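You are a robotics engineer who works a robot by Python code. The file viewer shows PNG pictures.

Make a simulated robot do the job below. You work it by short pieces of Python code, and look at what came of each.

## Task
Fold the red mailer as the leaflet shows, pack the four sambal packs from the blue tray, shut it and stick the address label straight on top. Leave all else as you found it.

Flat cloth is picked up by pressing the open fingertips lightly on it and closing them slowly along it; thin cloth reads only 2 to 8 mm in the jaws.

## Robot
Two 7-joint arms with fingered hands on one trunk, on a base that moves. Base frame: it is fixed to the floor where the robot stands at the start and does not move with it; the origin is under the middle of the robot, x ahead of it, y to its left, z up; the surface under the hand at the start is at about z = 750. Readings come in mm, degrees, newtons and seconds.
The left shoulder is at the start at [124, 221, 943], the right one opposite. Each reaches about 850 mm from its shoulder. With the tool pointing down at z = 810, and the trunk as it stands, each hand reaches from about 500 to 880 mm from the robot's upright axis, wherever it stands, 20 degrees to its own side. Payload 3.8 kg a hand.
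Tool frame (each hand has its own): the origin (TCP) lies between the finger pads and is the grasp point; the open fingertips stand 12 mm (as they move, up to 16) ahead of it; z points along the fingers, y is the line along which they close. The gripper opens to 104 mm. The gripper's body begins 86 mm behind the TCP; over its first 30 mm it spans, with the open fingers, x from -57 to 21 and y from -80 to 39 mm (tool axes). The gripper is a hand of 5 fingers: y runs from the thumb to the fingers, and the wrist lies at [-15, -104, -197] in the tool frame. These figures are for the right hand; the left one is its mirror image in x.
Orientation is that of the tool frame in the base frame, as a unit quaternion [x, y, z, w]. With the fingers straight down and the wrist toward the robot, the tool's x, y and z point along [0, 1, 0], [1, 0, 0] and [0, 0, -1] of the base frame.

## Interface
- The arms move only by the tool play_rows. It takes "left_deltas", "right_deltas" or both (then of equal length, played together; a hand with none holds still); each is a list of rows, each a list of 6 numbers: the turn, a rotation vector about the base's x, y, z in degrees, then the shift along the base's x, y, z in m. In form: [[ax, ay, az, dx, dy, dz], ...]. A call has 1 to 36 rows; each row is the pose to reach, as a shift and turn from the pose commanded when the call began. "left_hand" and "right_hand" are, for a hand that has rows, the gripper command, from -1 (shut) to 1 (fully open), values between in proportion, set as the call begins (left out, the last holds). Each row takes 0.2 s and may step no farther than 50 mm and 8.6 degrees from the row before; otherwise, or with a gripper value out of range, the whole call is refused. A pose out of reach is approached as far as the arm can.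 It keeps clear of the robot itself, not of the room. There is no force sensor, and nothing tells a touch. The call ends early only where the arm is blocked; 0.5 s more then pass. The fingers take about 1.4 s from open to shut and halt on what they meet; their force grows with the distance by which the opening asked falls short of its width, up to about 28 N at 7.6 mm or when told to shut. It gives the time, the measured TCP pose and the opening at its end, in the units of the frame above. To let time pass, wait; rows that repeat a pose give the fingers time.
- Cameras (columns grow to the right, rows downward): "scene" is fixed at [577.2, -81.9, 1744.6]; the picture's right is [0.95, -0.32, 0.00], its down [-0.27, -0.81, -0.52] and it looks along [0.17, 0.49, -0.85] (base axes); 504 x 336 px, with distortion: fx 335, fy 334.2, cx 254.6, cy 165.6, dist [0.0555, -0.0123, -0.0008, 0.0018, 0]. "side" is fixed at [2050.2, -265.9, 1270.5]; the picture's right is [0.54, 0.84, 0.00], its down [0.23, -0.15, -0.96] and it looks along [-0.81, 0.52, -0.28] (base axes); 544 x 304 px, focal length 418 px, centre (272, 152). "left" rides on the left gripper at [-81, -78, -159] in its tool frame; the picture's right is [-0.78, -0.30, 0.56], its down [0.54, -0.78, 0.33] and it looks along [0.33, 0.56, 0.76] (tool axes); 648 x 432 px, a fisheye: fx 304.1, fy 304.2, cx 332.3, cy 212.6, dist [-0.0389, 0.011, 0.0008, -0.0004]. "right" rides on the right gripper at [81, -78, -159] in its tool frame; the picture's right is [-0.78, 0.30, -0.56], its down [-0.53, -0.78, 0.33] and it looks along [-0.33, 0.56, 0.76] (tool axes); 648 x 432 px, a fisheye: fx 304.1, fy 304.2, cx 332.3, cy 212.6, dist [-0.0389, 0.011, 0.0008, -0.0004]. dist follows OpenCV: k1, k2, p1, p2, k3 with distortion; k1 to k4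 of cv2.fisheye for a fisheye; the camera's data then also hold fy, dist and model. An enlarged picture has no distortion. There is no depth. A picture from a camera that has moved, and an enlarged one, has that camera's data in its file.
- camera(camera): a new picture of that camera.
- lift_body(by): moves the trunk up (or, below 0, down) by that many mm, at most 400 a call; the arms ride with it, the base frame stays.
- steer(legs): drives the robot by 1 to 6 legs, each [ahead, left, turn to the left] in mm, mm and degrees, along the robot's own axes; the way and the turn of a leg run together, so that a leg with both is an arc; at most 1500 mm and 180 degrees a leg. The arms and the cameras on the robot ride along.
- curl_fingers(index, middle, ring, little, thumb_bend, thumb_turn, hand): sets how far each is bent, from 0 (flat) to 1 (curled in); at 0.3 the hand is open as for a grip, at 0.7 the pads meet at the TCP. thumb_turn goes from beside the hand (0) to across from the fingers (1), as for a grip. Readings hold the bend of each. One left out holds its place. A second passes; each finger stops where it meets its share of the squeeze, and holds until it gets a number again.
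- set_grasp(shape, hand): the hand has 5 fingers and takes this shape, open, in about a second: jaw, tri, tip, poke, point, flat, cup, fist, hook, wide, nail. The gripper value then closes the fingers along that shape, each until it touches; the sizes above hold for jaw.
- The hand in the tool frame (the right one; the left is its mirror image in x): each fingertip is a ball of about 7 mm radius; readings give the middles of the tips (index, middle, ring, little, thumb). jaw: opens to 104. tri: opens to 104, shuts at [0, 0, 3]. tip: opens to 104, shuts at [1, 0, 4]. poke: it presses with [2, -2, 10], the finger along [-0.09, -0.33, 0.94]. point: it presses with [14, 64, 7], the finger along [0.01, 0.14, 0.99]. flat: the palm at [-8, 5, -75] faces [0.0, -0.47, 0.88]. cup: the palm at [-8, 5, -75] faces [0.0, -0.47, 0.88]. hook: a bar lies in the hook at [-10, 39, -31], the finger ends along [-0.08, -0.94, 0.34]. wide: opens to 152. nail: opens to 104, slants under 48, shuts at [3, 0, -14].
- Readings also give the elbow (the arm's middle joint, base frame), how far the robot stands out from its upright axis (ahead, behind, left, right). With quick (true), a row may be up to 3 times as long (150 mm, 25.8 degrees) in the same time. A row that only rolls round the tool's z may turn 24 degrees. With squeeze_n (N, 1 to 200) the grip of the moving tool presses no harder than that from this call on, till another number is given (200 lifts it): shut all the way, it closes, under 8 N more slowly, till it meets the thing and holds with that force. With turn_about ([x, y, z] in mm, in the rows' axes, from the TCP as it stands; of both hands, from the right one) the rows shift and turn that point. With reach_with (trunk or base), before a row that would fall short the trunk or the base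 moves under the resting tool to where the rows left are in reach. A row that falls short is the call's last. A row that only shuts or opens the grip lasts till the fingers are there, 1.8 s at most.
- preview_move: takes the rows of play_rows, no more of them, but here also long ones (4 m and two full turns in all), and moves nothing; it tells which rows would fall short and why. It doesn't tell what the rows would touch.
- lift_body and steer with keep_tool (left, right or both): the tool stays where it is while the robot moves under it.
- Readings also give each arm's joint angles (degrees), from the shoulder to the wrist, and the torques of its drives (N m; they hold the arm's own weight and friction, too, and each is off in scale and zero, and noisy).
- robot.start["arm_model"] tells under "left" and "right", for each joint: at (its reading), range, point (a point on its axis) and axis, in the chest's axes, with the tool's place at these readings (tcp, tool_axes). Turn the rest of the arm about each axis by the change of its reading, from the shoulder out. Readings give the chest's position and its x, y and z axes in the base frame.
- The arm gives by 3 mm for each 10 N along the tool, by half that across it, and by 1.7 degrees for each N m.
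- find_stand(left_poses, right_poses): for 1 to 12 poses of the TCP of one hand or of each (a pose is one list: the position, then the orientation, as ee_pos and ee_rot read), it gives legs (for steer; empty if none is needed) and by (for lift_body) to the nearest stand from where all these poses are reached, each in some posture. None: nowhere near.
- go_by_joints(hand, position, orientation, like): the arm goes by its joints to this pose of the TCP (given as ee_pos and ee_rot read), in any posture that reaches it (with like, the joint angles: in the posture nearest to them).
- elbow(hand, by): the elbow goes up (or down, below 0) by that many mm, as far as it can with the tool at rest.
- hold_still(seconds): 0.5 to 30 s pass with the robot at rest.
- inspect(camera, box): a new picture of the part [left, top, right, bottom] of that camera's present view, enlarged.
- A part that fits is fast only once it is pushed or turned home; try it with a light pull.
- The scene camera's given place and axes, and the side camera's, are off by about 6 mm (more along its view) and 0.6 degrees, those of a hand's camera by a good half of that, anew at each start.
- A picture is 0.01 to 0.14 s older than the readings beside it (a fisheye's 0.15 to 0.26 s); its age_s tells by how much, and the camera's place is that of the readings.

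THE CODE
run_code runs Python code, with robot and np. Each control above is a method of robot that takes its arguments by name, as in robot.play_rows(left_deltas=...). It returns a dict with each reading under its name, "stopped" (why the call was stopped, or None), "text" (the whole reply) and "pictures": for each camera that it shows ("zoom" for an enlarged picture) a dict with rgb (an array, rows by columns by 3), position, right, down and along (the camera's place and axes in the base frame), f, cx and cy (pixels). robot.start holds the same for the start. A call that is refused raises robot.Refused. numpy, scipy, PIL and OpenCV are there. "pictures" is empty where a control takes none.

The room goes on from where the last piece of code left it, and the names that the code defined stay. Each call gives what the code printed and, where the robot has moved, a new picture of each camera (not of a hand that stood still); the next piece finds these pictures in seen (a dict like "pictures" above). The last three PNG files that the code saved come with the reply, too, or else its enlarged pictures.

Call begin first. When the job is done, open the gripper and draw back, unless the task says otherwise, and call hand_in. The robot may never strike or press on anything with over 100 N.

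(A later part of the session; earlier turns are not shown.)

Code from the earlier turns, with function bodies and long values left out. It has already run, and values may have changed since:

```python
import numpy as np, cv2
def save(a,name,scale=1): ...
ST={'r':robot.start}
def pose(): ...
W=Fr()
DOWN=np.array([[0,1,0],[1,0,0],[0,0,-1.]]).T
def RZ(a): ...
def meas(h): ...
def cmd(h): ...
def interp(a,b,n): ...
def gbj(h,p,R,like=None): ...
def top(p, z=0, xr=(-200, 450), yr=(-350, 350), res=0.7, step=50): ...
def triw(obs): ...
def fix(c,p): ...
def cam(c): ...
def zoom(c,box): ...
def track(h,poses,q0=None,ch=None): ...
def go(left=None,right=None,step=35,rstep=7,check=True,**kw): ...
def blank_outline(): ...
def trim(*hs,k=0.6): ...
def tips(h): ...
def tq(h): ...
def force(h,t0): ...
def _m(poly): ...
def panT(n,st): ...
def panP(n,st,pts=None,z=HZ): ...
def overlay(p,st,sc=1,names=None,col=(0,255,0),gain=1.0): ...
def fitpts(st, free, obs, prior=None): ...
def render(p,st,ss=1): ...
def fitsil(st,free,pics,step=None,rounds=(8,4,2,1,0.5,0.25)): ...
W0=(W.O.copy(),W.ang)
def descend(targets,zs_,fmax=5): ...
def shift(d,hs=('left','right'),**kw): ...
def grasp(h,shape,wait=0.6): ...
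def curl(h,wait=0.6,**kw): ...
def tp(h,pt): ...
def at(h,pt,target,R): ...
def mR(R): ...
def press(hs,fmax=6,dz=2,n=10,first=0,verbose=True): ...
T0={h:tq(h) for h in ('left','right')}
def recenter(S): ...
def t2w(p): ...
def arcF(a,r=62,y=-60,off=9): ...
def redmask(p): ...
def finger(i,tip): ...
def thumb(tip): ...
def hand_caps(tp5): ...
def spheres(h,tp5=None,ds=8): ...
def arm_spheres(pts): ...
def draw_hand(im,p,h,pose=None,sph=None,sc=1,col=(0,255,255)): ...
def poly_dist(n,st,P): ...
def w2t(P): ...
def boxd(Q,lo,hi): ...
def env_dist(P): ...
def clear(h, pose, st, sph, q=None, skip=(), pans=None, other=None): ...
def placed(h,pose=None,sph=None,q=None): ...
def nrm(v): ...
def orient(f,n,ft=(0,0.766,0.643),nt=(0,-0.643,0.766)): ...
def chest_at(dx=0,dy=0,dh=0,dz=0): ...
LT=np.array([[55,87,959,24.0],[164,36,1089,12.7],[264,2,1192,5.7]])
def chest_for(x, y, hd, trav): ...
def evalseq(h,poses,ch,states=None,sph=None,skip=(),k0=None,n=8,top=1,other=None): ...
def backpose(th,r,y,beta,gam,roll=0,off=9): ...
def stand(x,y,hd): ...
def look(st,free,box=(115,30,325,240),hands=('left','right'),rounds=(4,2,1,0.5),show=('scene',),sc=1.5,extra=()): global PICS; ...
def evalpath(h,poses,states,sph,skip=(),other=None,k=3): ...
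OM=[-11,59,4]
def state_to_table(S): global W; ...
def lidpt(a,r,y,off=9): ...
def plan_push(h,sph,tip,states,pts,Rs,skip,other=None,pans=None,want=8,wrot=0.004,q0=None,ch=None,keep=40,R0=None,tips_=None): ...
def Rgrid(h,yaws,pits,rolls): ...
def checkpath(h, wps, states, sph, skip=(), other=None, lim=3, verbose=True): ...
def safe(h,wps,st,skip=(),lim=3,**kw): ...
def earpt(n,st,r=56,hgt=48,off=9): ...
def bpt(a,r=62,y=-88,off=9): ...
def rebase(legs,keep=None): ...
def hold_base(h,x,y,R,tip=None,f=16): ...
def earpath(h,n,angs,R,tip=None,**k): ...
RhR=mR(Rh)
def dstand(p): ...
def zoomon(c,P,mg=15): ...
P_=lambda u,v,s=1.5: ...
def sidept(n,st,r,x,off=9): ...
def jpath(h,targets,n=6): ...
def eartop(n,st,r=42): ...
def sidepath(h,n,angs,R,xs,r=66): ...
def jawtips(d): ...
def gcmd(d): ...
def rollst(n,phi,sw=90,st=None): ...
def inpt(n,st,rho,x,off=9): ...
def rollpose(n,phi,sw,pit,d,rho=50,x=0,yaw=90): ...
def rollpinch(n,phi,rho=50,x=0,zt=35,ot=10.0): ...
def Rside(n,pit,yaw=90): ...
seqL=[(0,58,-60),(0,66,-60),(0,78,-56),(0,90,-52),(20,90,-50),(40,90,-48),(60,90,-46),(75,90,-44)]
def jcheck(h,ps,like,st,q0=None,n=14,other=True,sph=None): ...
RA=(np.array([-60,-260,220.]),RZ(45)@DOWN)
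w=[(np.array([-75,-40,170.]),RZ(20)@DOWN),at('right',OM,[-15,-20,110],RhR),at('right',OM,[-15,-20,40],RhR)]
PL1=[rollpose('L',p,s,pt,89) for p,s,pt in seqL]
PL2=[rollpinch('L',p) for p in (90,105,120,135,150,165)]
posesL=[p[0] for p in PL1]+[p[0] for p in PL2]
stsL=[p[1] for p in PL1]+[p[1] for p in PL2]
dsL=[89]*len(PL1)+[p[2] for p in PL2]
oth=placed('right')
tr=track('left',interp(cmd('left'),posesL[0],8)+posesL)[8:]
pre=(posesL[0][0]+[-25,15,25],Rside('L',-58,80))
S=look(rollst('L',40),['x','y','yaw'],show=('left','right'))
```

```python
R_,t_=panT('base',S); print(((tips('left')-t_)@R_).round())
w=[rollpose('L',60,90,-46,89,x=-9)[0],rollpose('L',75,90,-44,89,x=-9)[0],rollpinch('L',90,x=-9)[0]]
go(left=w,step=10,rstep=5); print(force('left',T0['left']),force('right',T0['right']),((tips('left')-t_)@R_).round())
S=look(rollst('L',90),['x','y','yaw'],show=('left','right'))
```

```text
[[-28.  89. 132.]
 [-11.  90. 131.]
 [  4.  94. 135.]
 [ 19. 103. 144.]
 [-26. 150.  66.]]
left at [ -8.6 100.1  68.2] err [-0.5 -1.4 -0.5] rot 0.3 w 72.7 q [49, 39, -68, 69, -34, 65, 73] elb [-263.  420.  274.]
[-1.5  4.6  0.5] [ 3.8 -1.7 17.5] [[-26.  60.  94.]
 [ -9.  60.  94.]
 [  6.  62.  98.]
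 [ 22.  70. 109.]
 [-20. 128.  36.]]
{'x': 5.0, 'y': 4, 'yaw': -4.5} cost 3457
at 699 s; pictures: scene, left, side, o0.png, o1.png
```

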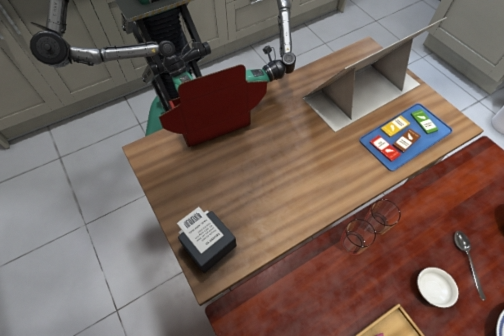

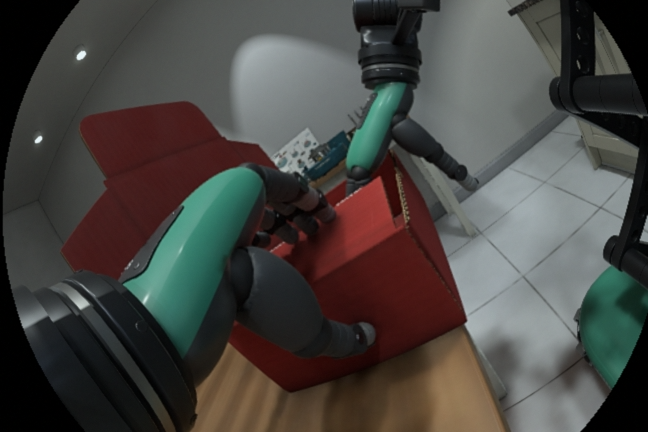

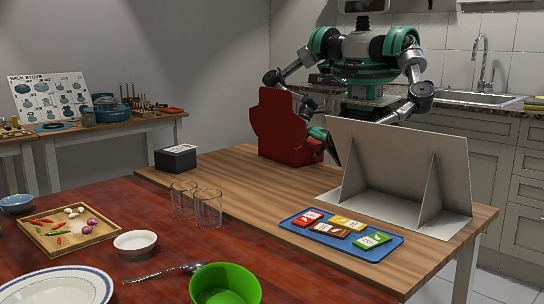

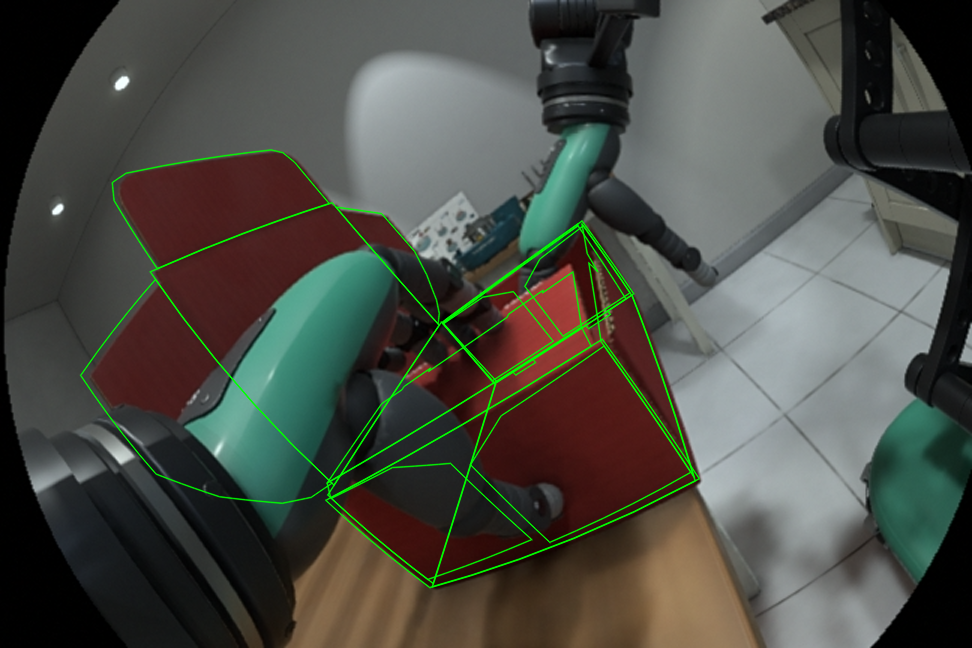

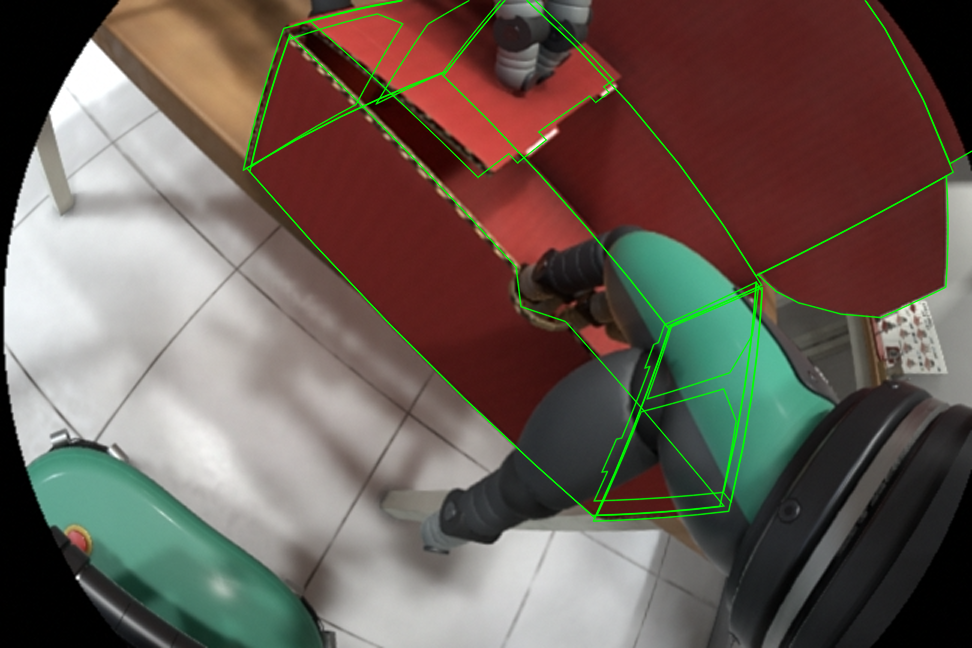

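```python
S.update(x=5.2,y=3.2,yaw=-4.2)
R_,t_=panT('base',S); loc=lambda P:((P-t_)@R_); glo=lambda p:np.array(p,float)@R_.T+t_
for ph in (105,120,135,150,165):
    ps,st,d,pit=rollpinch('L',ph,x=-9)
    go(left=ps,lh=gcmd(d),step=10,rstep=6,quiet=True)
    print(ph,'d %.0f'%d,'err',meas('left')[0]-ps[0],loc(tips('left'))[[0,1,2,4]].round().tolist(),[round(x) for x in ST['r']['left_joint angles']])
print(loc(cmd('left')[0]))
for pit,p in ((1,[-20,110,39]),(-4,[-20,112,39]),(-9,[-20,113,38.5])):
    go(left=(glo(p),Rside('L',pit)),lh=-1,step=5,rstep=4,quiet=True,hold=1)
    print(pit,'err',meas('left')[0]-cmd('left')[0],loc(tips('left'))[[0,1,2,4]].round().tolist(),ST['r']['left_gripper_width'])
S=look(rollst('L',180),['x','y','yaw'],show=())
a=zoom('right',(190,0,370,180)); save(overlay(a,S,1.3,names=['IL','PL','SL','base','F'],gain=2.0),'a.png')
```

```text
105 d 80 err [-0.3 -1.6  0.9] [[-26.0, 59.0, 81.0], [-9.0, 58.0, 81.0], [7.0, 63.0, 82.0], [-20.0, 125.0, 39.0]] [53, 41, -72, 74, -40, 60, 80]
120 d 71 err [-1.6  0.6 -0.2] [[-28.0, 63.0, 66.0], [-10.0, 63.0, 67.0], [5.0, 68.0, 69.0], [-21.0, 127.0, 39.0]] [57, 42, -76, 78, -48, 56, 87]
135 d 61 err [-0.5 -2.1  1.9] [[-27.0, 66.0, 56.0], [-8.0, 66.0, 57.0], [7.0, 68.0, 59.0], [-21.0, 125.0, 40.0]] [62, 42, -82, 82, -56, 52, 97]
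150 d 51 err [ 0.  -1.6  2.6] [[-26.0, 73.0, 45.0], [-9.0, 73.0, 47.0], [7.0, 75.0, 50.0], [-20.0, 127.0, 40.0]] [68, 42, -88, 85, -66, 50, 108]
165 d 40 err [-1.   0.5 -0.7] [[-27.0, 89.0, 34.0], [-10.0, 88.0, 35.0], [6.0, 86.0, 38.0], [-21.0, 126.0, 37.0]] [75, 39, -95, 86, -74, 50, 119]
[-20.  107.5  39.5]
1 err [-0.3  0.2  1.8] [[-26.0, 92.0, 36.0], [-11.0, 91.0, 37.0], [7.0, 90.0, 41.0], [-21.0, 125.0, 40.0]] 24.7
-4 err [-0.2 -0.9  1. ] [[-26.0, 92.0, 37.0], [-10.0, 92.0, 38.0], [7.0, 91.0, 42.0], [-20.0, 125.0, 38.0]] 24.2
-9 err [ 0.1 -0.3  0.9] [[-25.0, 94.0, 38.0], [-9.0, 93.0, 39.0], [7.0, 94.0, 43.0], [-20.0, 127.0, 36.0]] 24.2
{'x': 5.7, 'y': 3.7, 'yaw': -4.2} cost 3478
at 707 s; pictures: scene, left, side, a.png
```

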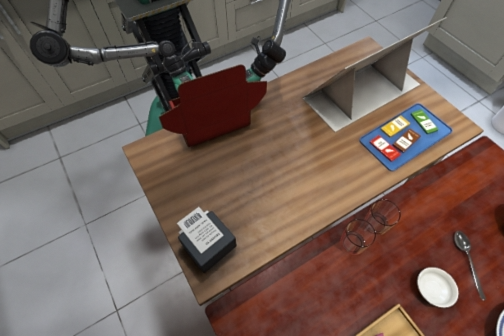

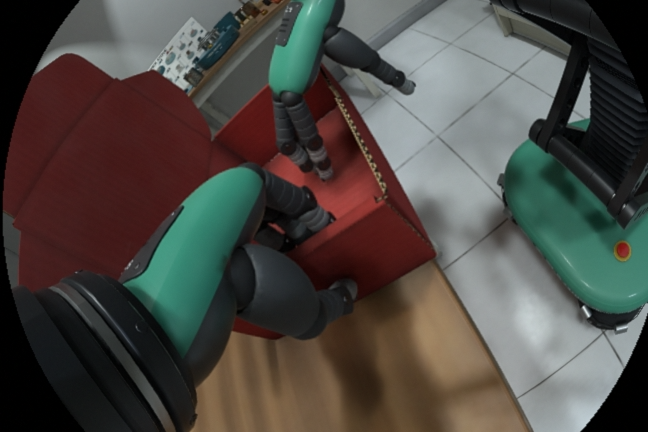

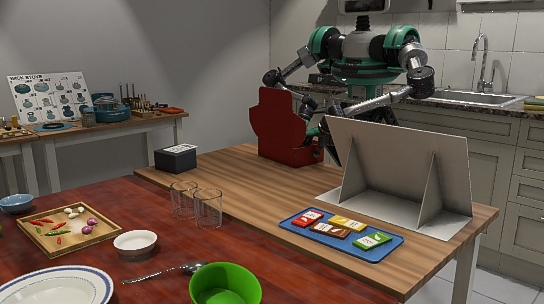

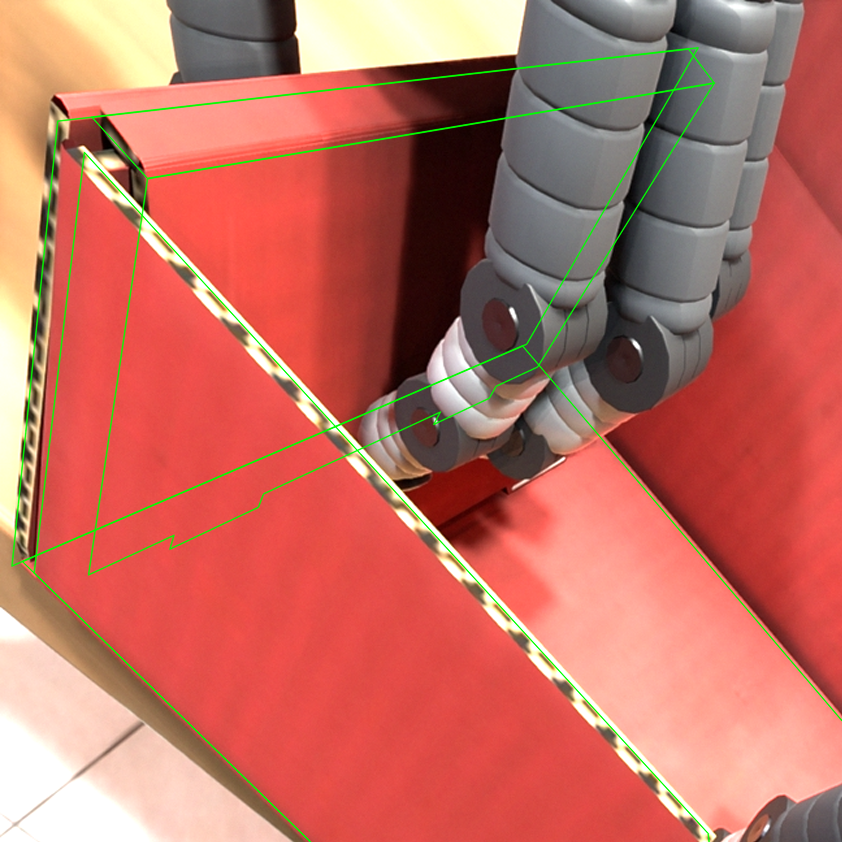

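```python
st=rollst('L',167)
for pit in (8,0,-8):
  for z in (32,26,20):
    ps=(glo([-14,110,z]),Rside('L',pit)); sp=spheres('left',jawtips(38))
    print(pit,z,clear('left',ps,st,sp,other=placed('right'),skip=[(('i2','m2','r2','l2','t2'),('IL','SL','FEL','BEL'))])[:4], (sp[0][sp[2]=='m2']@ps[1].T+ps[0])[[0,-1]].round().tolist())
```

```text
8 32 [(1.3, 't0', 'PL'), (1.3, 't0', 'SL'), (7.7, 't0', 'IL'), (8.2, 't0', 'FEL')] [[8.0, 82.0, 36.0], [9.0, 95.0, 25.0]]
8 26 [(-1.6, 't0', 'PL'), (-1.6, 't0', 'SL'), (4.1, 't0', 'FEL'), (5.9, 't0', 'IL')] [[8.0, 82.0, 30.0], [9.0, 95.0, 19.0]]
8 20 [(-3.1, 't0', 'PL'), (-3.1, 't0', 'SL'), (0.6, 't0', 'FEL'), (2.7, 't0', 'IL')] [[8.0, 82.0, 24.0], [9.0, 95.0, 13.0]]
0 32 [(6.7, 't0', 'PL'), (6.7, 't0', 'SL'), (7.3, 'i1', 'IL'), (11.4, 't0', 'FEL')] [[8.0, 83.0, 40.0], [9.0, 95.0, 28.0]]
0 26 [(5.5, 't0', 'PL'), (5.5, 't0', 'SL'), (6.0, 'i1', 'IL'), (8.4, 't0', 'FEL')] [[8.0, 83.0, 34.0], [9.0, 95.0, 22.0]]
0 20 [(3.2, 't0', 'PL'), (3.2, 't0', 'SL'), (4.6, 'i1', 'IL'), (5.7, 'm2', 'base')] [[8.0, 83.0, 28.0], [9.0, 95.0, 16.0]]
-8 32 [(6.4, 'i1', 'IL'), (12.9, 't0', 'PL'), (12.9, 't0', 'SL'), (15.5, 't0', 'FEL')] [[8.0, 84.0, 44.0], [9.0, 94.0, 31.0]]
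-8 26 [(5.0, 'i1', 'IL'), (11.4, 'l0', 'PL'), (12.2, 't0', 'SL'), (12.2, 't2', 'base')] [[8.0, 84.0, 38.0], [9.0, 94.0, 25.0]]
-8 20 [(3.7, 'i1', 'IL'), (6.5, 't2', 'table'), (7.2, 't2', 'base'), (9.2, 'l0', 'PL')] [[8.0, 84.0, 32.0], [9.0, 94.0, 19.0]]
at 707 s; pictures: none, as the robot has not moved
```

```python
go(left=(glo([-19,108,37]),Rside('L',-4)),lh=gcmd(46),step=5,rstep=4,quiet=True,hold=1)
print(loc(tips('left'))[[0,1,2,4]].round().tolist(),ST['r']['left_gripper_width'])
go(left=(glo([-15,107,24]),Rside('L',0)),step=5,rstep=4,quiet=True,hold=1)
print(meas('left')[0]-cmd('left')[0],loc(tips('left'))[[0,1,2,4]].round().tolist(),ST['r']['left_gripper_width'])
for pit,p in ((0,[-15,109,24]),(-4,[-15,110,25]),(-7,[-15,111,25])):
    go(left=(glo(p),Rside('L',pit)),lh=-1,step=5,rstep=4,quiet=True,hold=3)
    print(pit,'err',meas('left')[0]-cmd('left')[0],loc(tips('left'))[[0,1,2,4]].round().tolist(),ST['r']['left_gripper_width'])
S=look(rollst('L',180),['x','y','yaw'],show=())
a=zoom('right',(190,0,370,180)); save(overlay(a,S,1.3,names=['IL','PL','SL','base','F'],gain=2.0),'a.png')
```

```text
[[-25.0, 84.0, 35.0], [-9.0, 84.0, 36.0], [8.0, 84.0, 39.0], [-20.0, 126.0, 34.0]] 32.3
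[-0.1  1.5  1.3] [[-21.0, 86.0, 21.0], [-5.0, 87.0, 22.0], [11.0, 86.0, 25.0], [-15.0, 128.0, 23.0]] 31.4
0 err [ 0.2 -1.   0.9] [[-21.0, 89.0, 22.0], [-3.0, 88.0, 22.0], [12.0, 89.0, 24.0], [-15.0, 126.0, 22.0]] 27.2
-4 err [ 0.4 -0.4  1.7] [[-21.0, 90.0, 25.0], [-3.0, 90.0, 25.0], [12.0, 90.0, 27.0], [-16.0, 126.0, 25.0]] 26.4
-7 err [0.8 0.3 0. ] [[-20.0, 92.0, 24.0], [-3.0, 91.0, 24.0], [12.0, 92.0, 27.0], [-14.0, 125.0, 23.0]] 25.0
{'x': 4.7, 'y': 4.2, 'yaw': -4.2} cost 3574
at 712 s; pictures: scene, left, side, a.png
```

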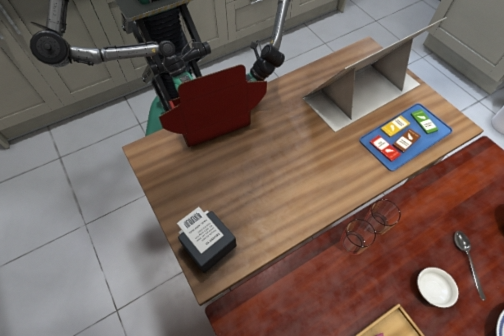

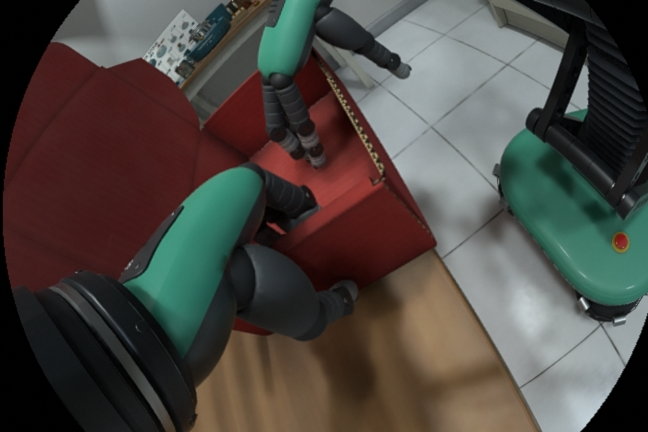

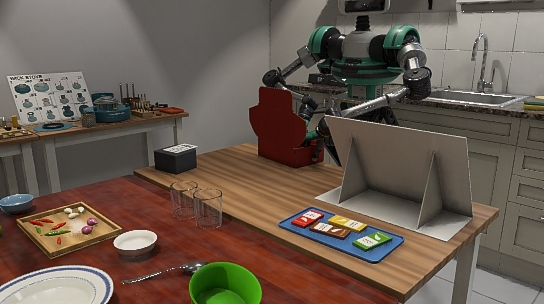

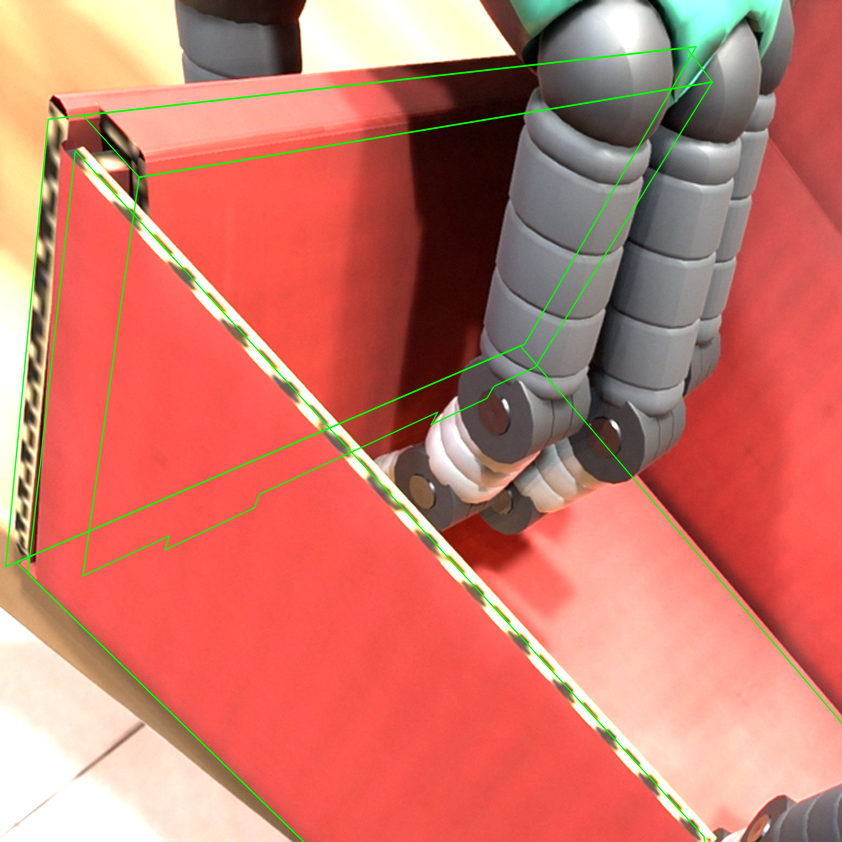

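```python
for pit,p in ((-7,[-15,111,25]),(-9,[-15,112,25.5])):
    go(left=(glo(p),Rside('L',pit)),lh=-1,step=5,rstep=4,quiet=True,hold=3,squeeze_n=200)
    print(pit,'err',meas('left')[0]-cmd('left')[0],loc(tips('left'))[[0,1,2,4]].round().tolist(),ST['r']['left_gripper_width'])
a=zoom('right',(190,0,370,180)); save(overlay(a,S,1.3,names=['IL','PL','SL','base','F'],gain=2.0),'a.png')
```

```text
-7 err [ 0.2  2.9 -0.6] [[-20.0, 101.0, 24.0], [-4.0, 99.0, 25.0], [13.0, 100.0, 27.0], [-15.0, 125.0, 22.0]] 17.8
-9 err [ 0.9  1.9 -1.2] [[-21.0, 104.0, 24.0], [-4.0, 103.0, 23.0], [14.0, 102.0, 27.0], [-14.0, 122.0, 23.0]] 13.0
at 715 s; pictures: scene, left, side, a.png
```

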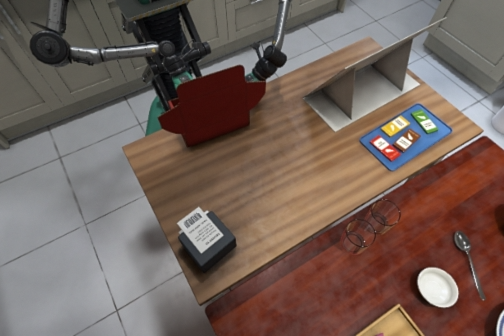

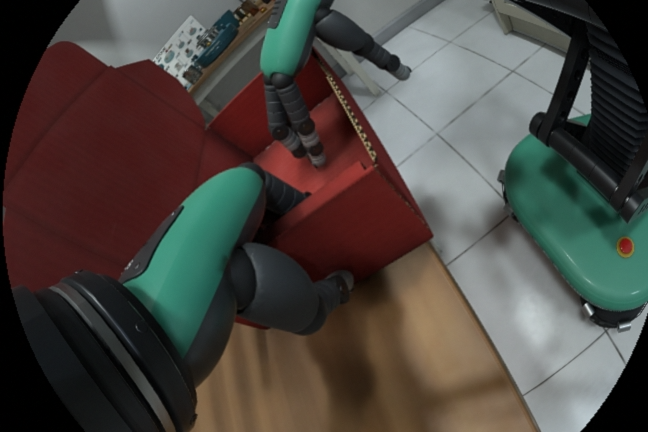

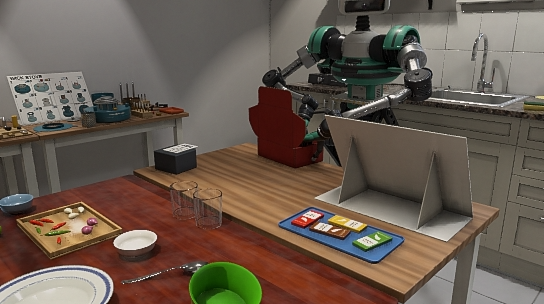

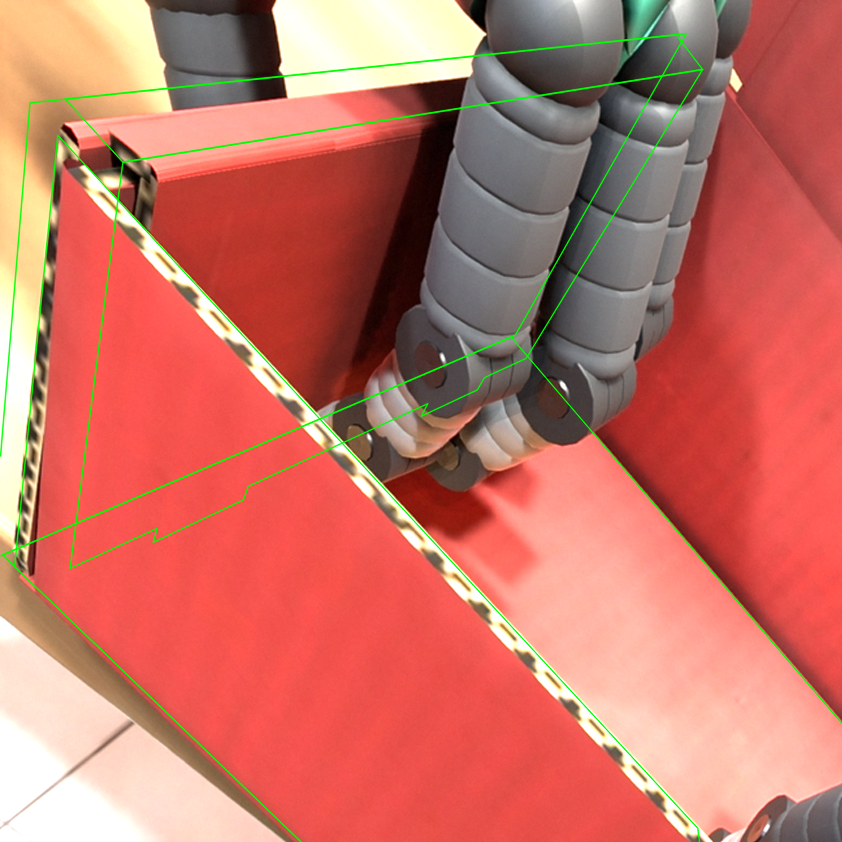

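```python
go(left=(glo([-15,111,25]),Rside('L',-4)),step=5,rstep=4,quiet=True,hold=4)
print(loc(tips('left'))[[0,1,2,4]].round().tolist(),ST['r']['left_gripper_width'])
go(left=(None,None),lh=gcmd(55),hold=4,quiet=True)
S.update(PL=90,IL=90,SL=90,FEL=90,BEL=90,F=90,B=90)
S=look(S,['x','y','yaw'],show=())
safe('left',[(glo([-17,112,120]),Rside('L',-10)),(glo([-35,170,150]),Rside('L',-15,75))],S,lim=3,step=25)
a=zoom('right',(200,10,340,150)); save(np.clip(a['rgb']*2.0,0,255),'a.png',1.3)
save(overlay(a,S,1.3,names=['IL','PL','SL','base','F'],gain=2.0),'b.png')
```

```text
[[-22.0, 103.0, 22.0], [-5.0, 102.0, 23.0], [12.0, 103.0, 26.0], [-16.0, 122.0, 22.0]] 10.8
{'x': 3.7, 'y': 3.2, 'yaw': -4.1} cost 3407
left path [(11.4, 't2', 'SL'), (40.2, 'm2', 'IL')] q [ 64.  63. -74. 103. -61.  48. 117.]
left at [-17.3 174.2 149.4] err [-0.  -1.1 -0.6] rot 0.1 w 40.0 q [70, 64, -82, 104, -57, 45, 116] elb [-298.  500.  381.]
at 721 s; pictures: scene, left, side, a.png, b.png
```

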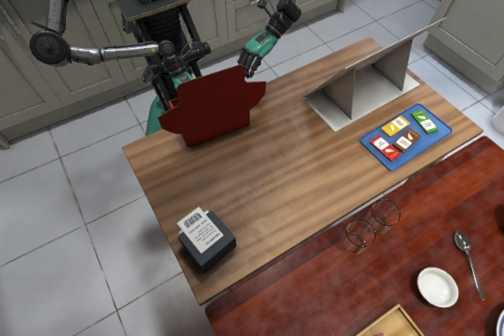

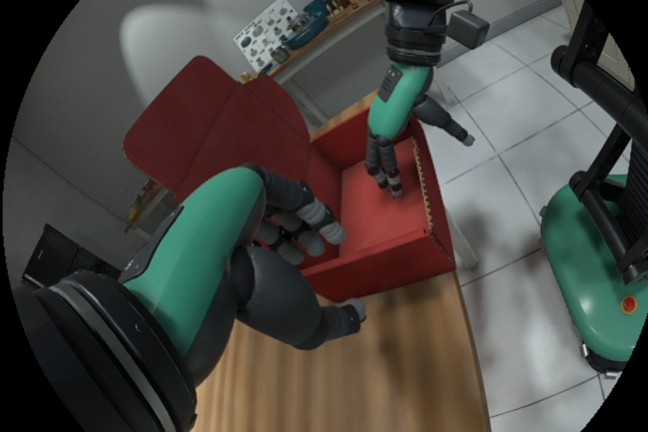

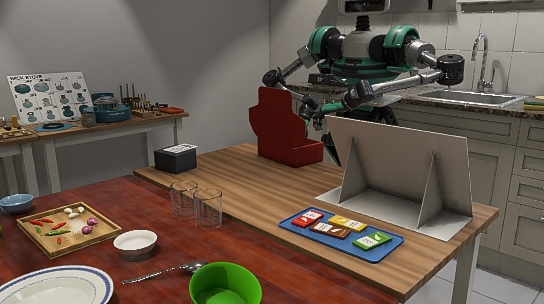

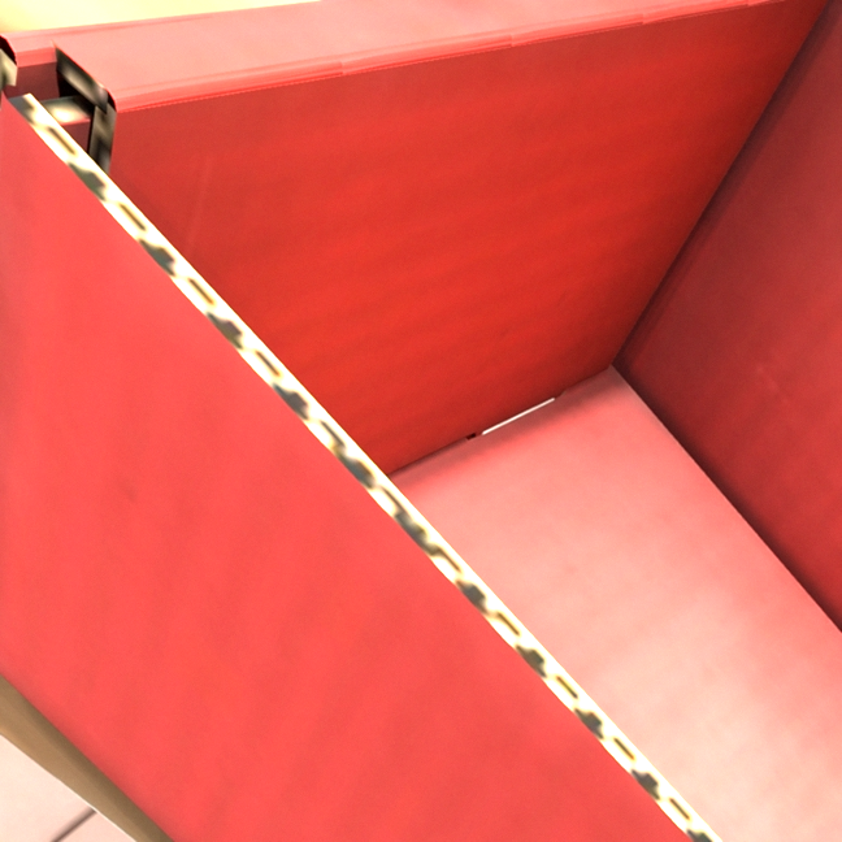

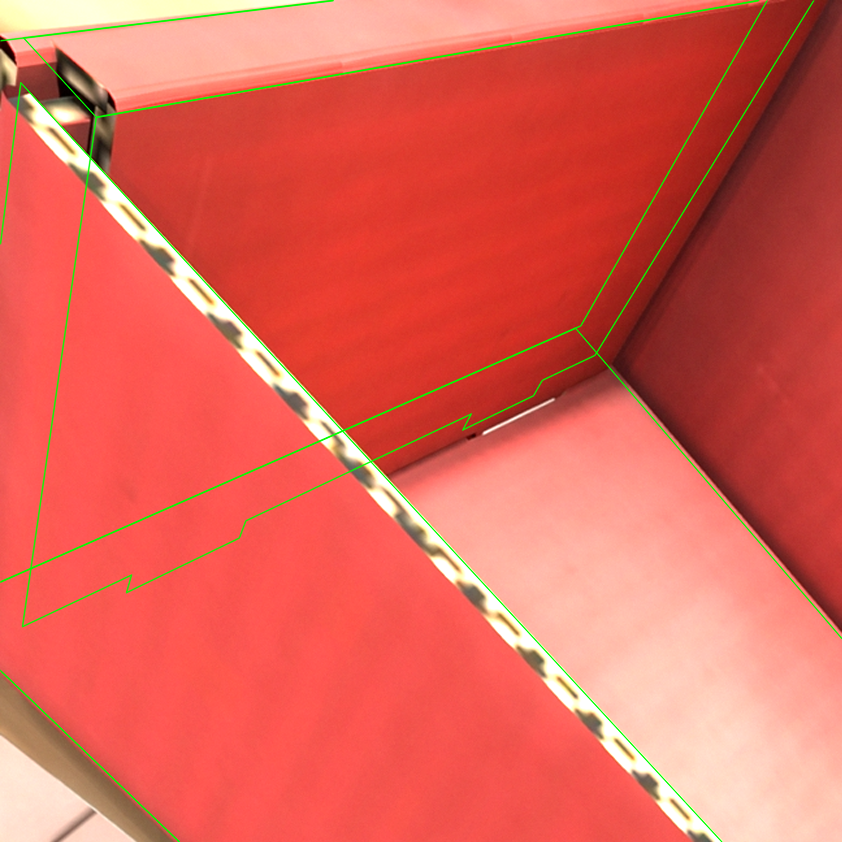

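```python
p,R=cmd('right')
go(right=(p+[0,0,16],None),step=7,quiet=True)
safe('right',[(p+[3,0,110],None)],S,lim=2,step=25)
S=look(S,['x','y','yaw','lid'],show=())
r=ST['r']; print(r['stands out'],r['trunk travel left (down, up)'],pose()); print(LT)
Sloc=dict(S); WL_=(W.O.copy(),W.ang)
tz=zoom('scene',(350,90,465,180)); save(tz['rgb'],'a.png',1.6)
sz=zoom('side',(270,195,415,275)); save(sz['rgb'],'b.png',1.6)
print(W0,WL_)
```

```text
right path [(19.1, 'm2', 'base')] q [ 42.  41. -64. 130.  20. -88.  64.]
right at [-71.7 -17.1 118.4] err [-0.3  2.3  2.4] rot 0.2 w 103.3 q [57, 45, -78, 130, 26, -84, 73] elb [-227. -375.  306.]
{'x': 5.7, 'y': 0.2, 'yaw': -4.7, 'lid': -2.0} cost 2504
[511.0, 340.0, 539.0, 464.0] [-276.0, 180.0] [607.8, 1169.3, -77.1]
[[  55.    87.   959.    24. ]
 [ 164.    36.  1089.    12.7]
 [ 264.     2.  1192.     5.7]]
(array([753.8, 565.2, 758.5]), -77.2) (array([673.6, 712.5, 758.5]), -79.00000000000001)
at 723 s; pictures: scene, right, side, a.png, b.png
```

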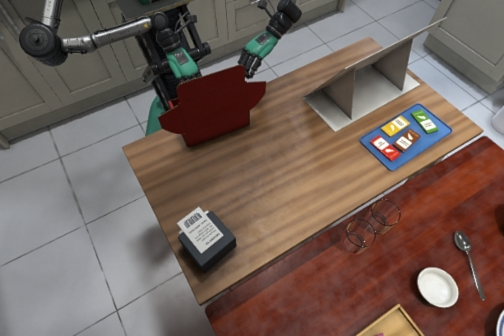

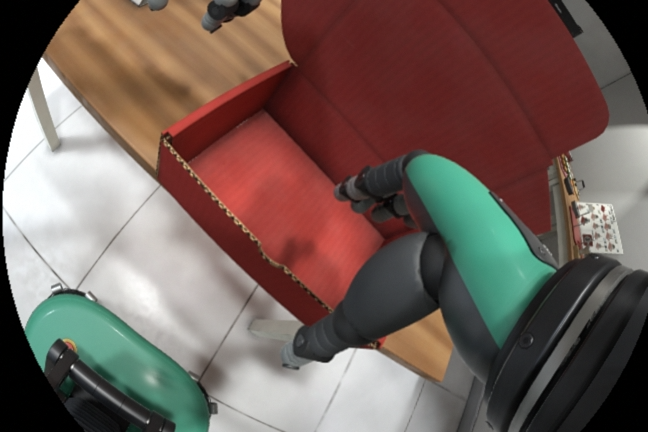

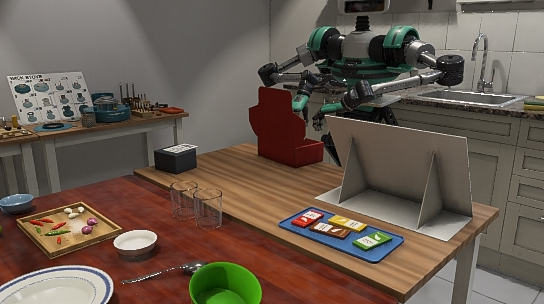

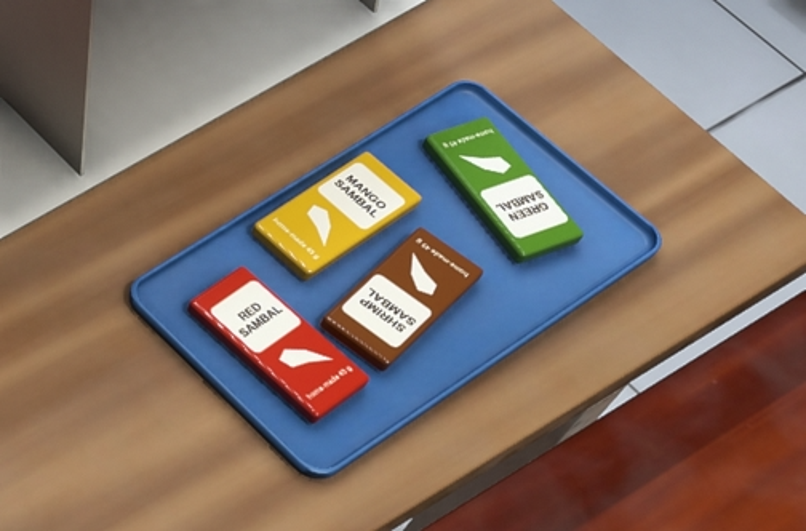

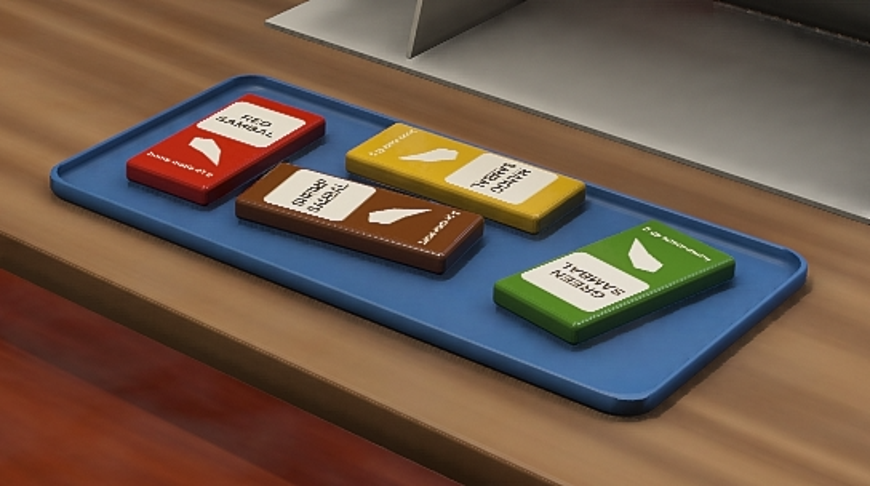

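```python
S=state_to_table(S); print(S)
u=lambda p:(np.array(p,float)+0.5)/1.6-0.5
CP={'red':([(243,265),(188,303),(315,412),(369,372)],[(327,117),(250,94),(125,162),(205,192)]),
'mango':([(368,150),(252,221),(306,268),(422,197)],[(587,181),(398,121),(345,152),(538,218)]),
'shrimp':([(420,226),(321,317),(385,362),(484,270)],[(485,218),(283,162),(235,198),(441,259)]),
'green':([(487,116),(423,138),(520,255),(583,233)],[(737,257),(652,220),(493,285),(576,328)])}
PK={}
for n,(A,B) in CP.items():
    o=[triw([(tz,u(a)),(sz,u(b))]) for a,b in zip(A,B)]; P=np.array([x[0] for x in o]); PK[n]=P
    print(n,P.round(1).tolist(),[x[1][0] for x in o],'c',P.mean(0).round(1),'sides',np.linalg.norm(P-np.roll(P,-1,0),axis=1).round(1))
for a,b in zip([(130,292),(318,474),(660,243),(468,81)],[(243,74),(51,175),(633,403),(806,262)]): print('tray',triw([(tz,u(a)),(sz,u(b))]))
sc=cam('scene'); sd=cam('side')
save(top(sc,z=-758.5,xr=(-1300,900),yr=(-600,2200),res=2.5,step=200),'a.png')
save(top(sc,z=0,xr=(-300,600),yr=(-400,900),res=1.2,step=100),'b.png')
save(sd['rgb'],'c.png',2)
```

```text
{'x': -155.7277265039425, 'y': -45.55792830581032, 'yaw': -6.450000000000017, 'F': 90, 'z': 0, 'pitch': 0, 'roll': 0, 'B': 90, 'WR': 0.0, 'lid': -2.0, 'BER': 90, 'FER': 90, 'BEL': 90, 'FEL': 90, 'SL': 90, 'SR': 90, 'PR': 90, 'IR': 90, 'PL': 90, 'IL': 90}
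red [[212.5, 421.5, 17.1], [215.5, 377.1, 15.4], [312.1, 386.0, 16.8], [308.4, 430.6, 16.7]] [0.2, 0.8, 1.3, 2.0] c [262.1 403.8  16.5] sides [44.5 97.  44.7 96.4]
mango [[186.4, 545.3, 18.1], [191.3, 447.4, 17.1], [234.7, 450.3, 17.4], [229.8, 548.5, 16.9]] [0.1, 0.5, 1.3, 0.0] c [210.5 497.9  17.4] sides [98.  43.5 98.3 43.5]
shrimp [[245.2, 532.0, 16.6], [263.6, 436.0, 16.2], [306.7, 444.4, 17.0], [288.9, 540.5, 16.8]] [0.1, 0.4, 0.3, 0.6] c [276.1 488.2  16.7] sides [97.8 44.  97.7 44.6]
green [[204.1, 627.9, 18.0], [195.7, 583.2, 15.9], [291.5, 567.7, 16.1], [299.2, 611.5, 16.8]] [0.3, 0.3, 0.4, 0.3] c [247.6 597.6  16.7] sides [45.5 97.1 44.5 96.6]
tray (array([191.7, 354.5,  12.1]), [0.3, 0.3])
tray (array([340.2, 364.7,  11.5]), [0.6, 0.6])
tray (array([325.6, 652.3,  11.1]), [0.9, 0.9])
tray (array([174.9, 644.6,  11.4]), [0.2, 0.2])
at 723 s; pictures: a.png, b.png, c.png
```

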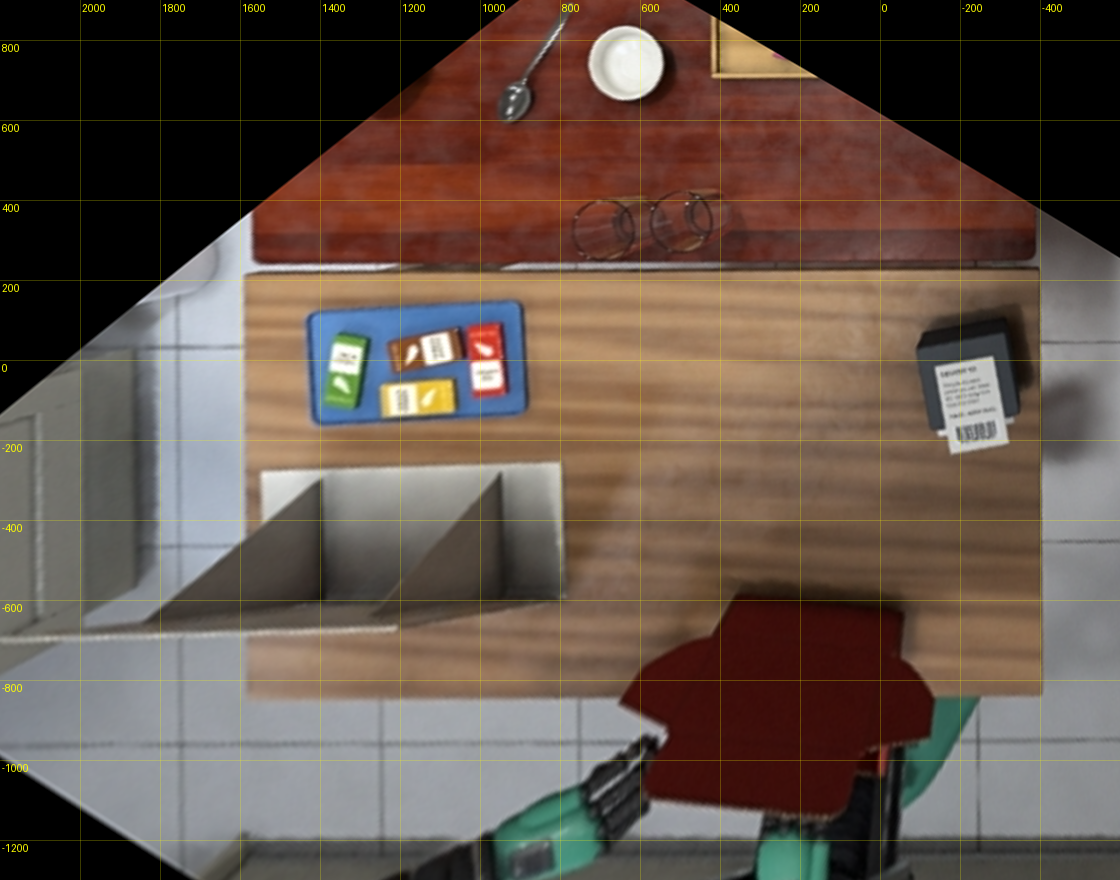

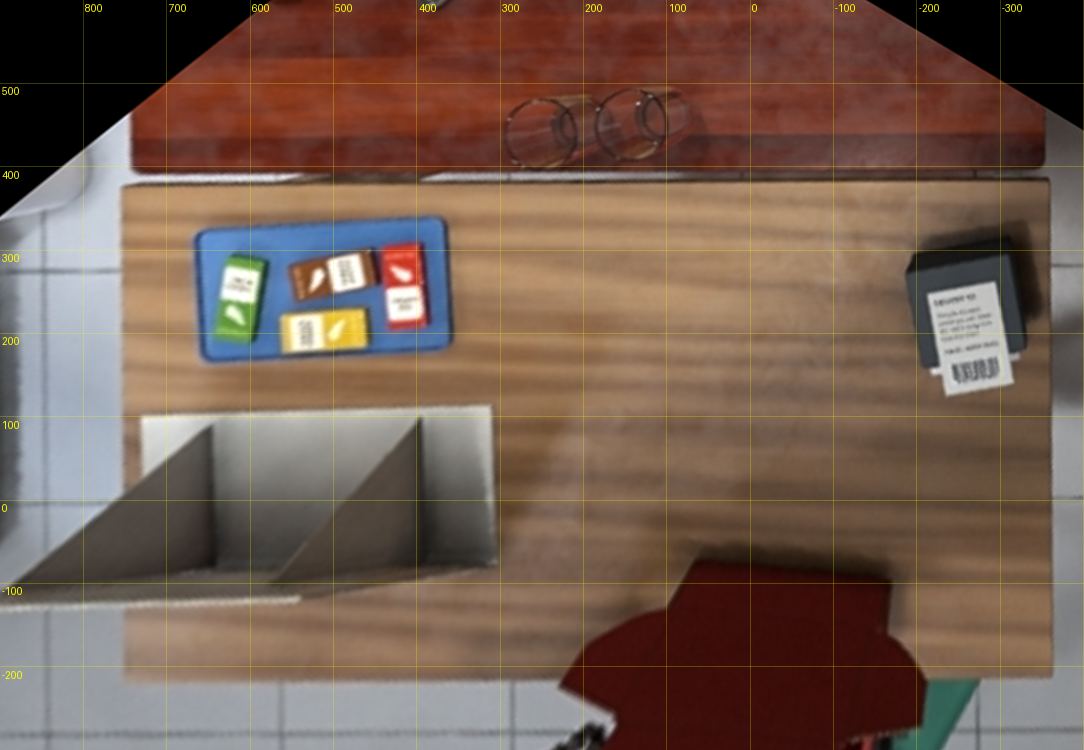

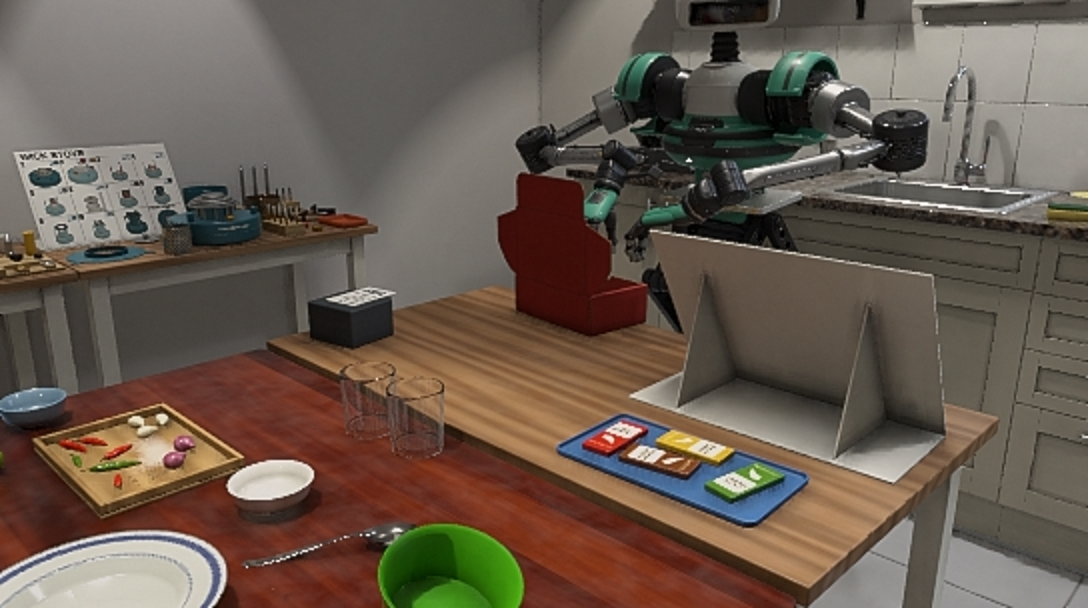

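```python
R_,t_=panT('base',S); loc=lambda P:((P-t_)@R_); glo=lambda p:np.array(p,float)@R_.T+t_
Rp=R_@DOWN
go(right=(None,None),rh=gcmd(60),quiet=True,hold=2)
safe('right',[(glo([-76.5,-25,110]),Rp),(glo([-76.5,-25,52]),Rp)],S,lim=4,step=25)
go(right=(None,None),rh=-1,squeeze_n=10,hold=6); print(loc(tips('right')).round())
S=look(S,['x','y','yaw'],show=('scene',))
```

```text
right path [(31.4, 'i2', 'F'), (20.3, 'i2', 'F')] q [ 33.  35. -67. 122.   4. -90.  76.]
right at [-232.5  -62.2   51.8] err [ 2.1 -0.4 -0.2] rot 0.2 w 45.0 q [50, 39, -83, 122, 12, -88, 88] elb [-410. -385.  268.]
right at [-232.5  -62.2   52.2] err [ 2.1 -0.4  0.2] rot 0.2 w 0.8 q [50, 39, -83, 122, 12, -88, 88] elb [-410. -385.  268.]
[[-71. -20.  48.]
 [-70. -36.  49.]
 [-70. -52.  53.]
 [-71. -68.  65.]
 [-83. -25.  50.]]
{'x': -155.2, 'y': -45.6, 'yaw': -7.1} cost 2830
at 730 s; pictures: scene, right, side, o0.png
```

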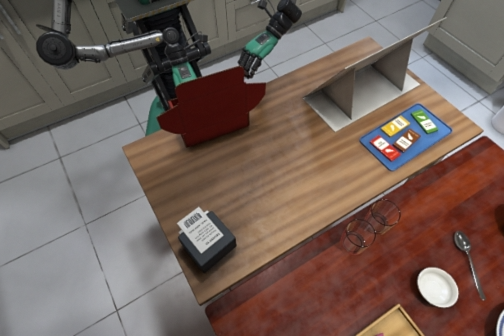

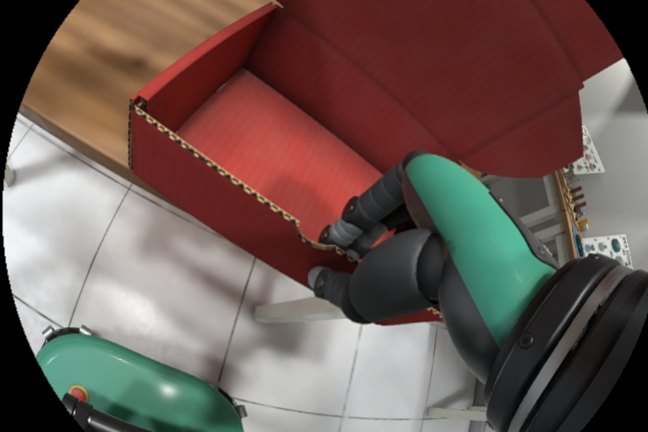

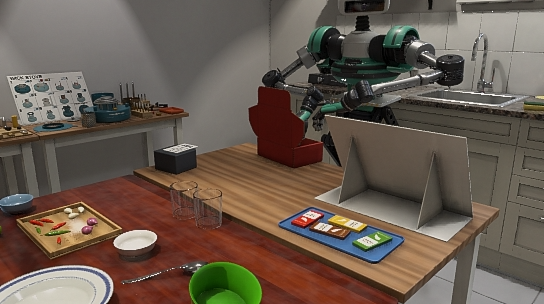

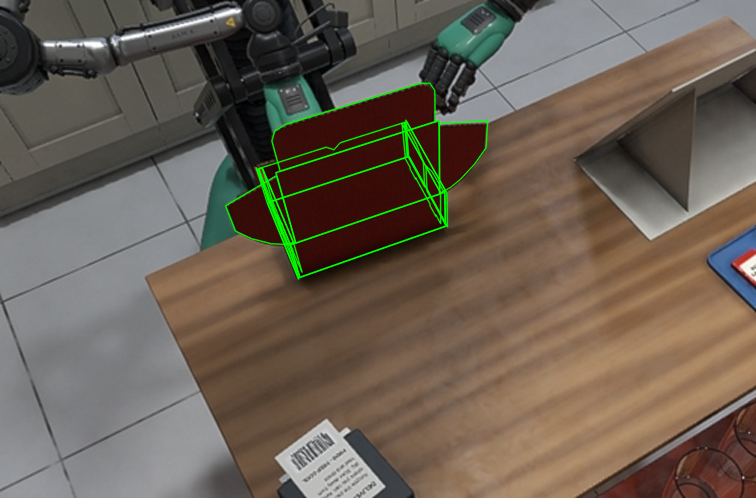

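```python
def boxmove(h,S,x,y,yaw,**kw):
    R0,t0=panT('base',S); S2=dict(S,x=x,y=y,yaw=yaw); R1,t1=panT('base',S2); p,R=cmd(h)
    go(**{h:(R1@R0.T@(p-t0)+t1,R1@R0.T@R)},step=8,rstep=1.5,**kw); return S2
S=boxmove('right',S,-100,-42,0.5)
S=look(S,['x','y','yaw','lid'],show=('scene',))
```

```text
right at [-178.   -70.    51.9] err [-1.5 -1.5 -0.1] rot 0.2 w 0.9 q [54, 40, -82, 115, 19, -76, 78] elb [-398. -393.  288.]
{'x': -102, 'y': -47, 'yaw': -2.3, 'lid': -2.5} cost 3012
at 732 s; pictures: scene, right, side, o0.png
```

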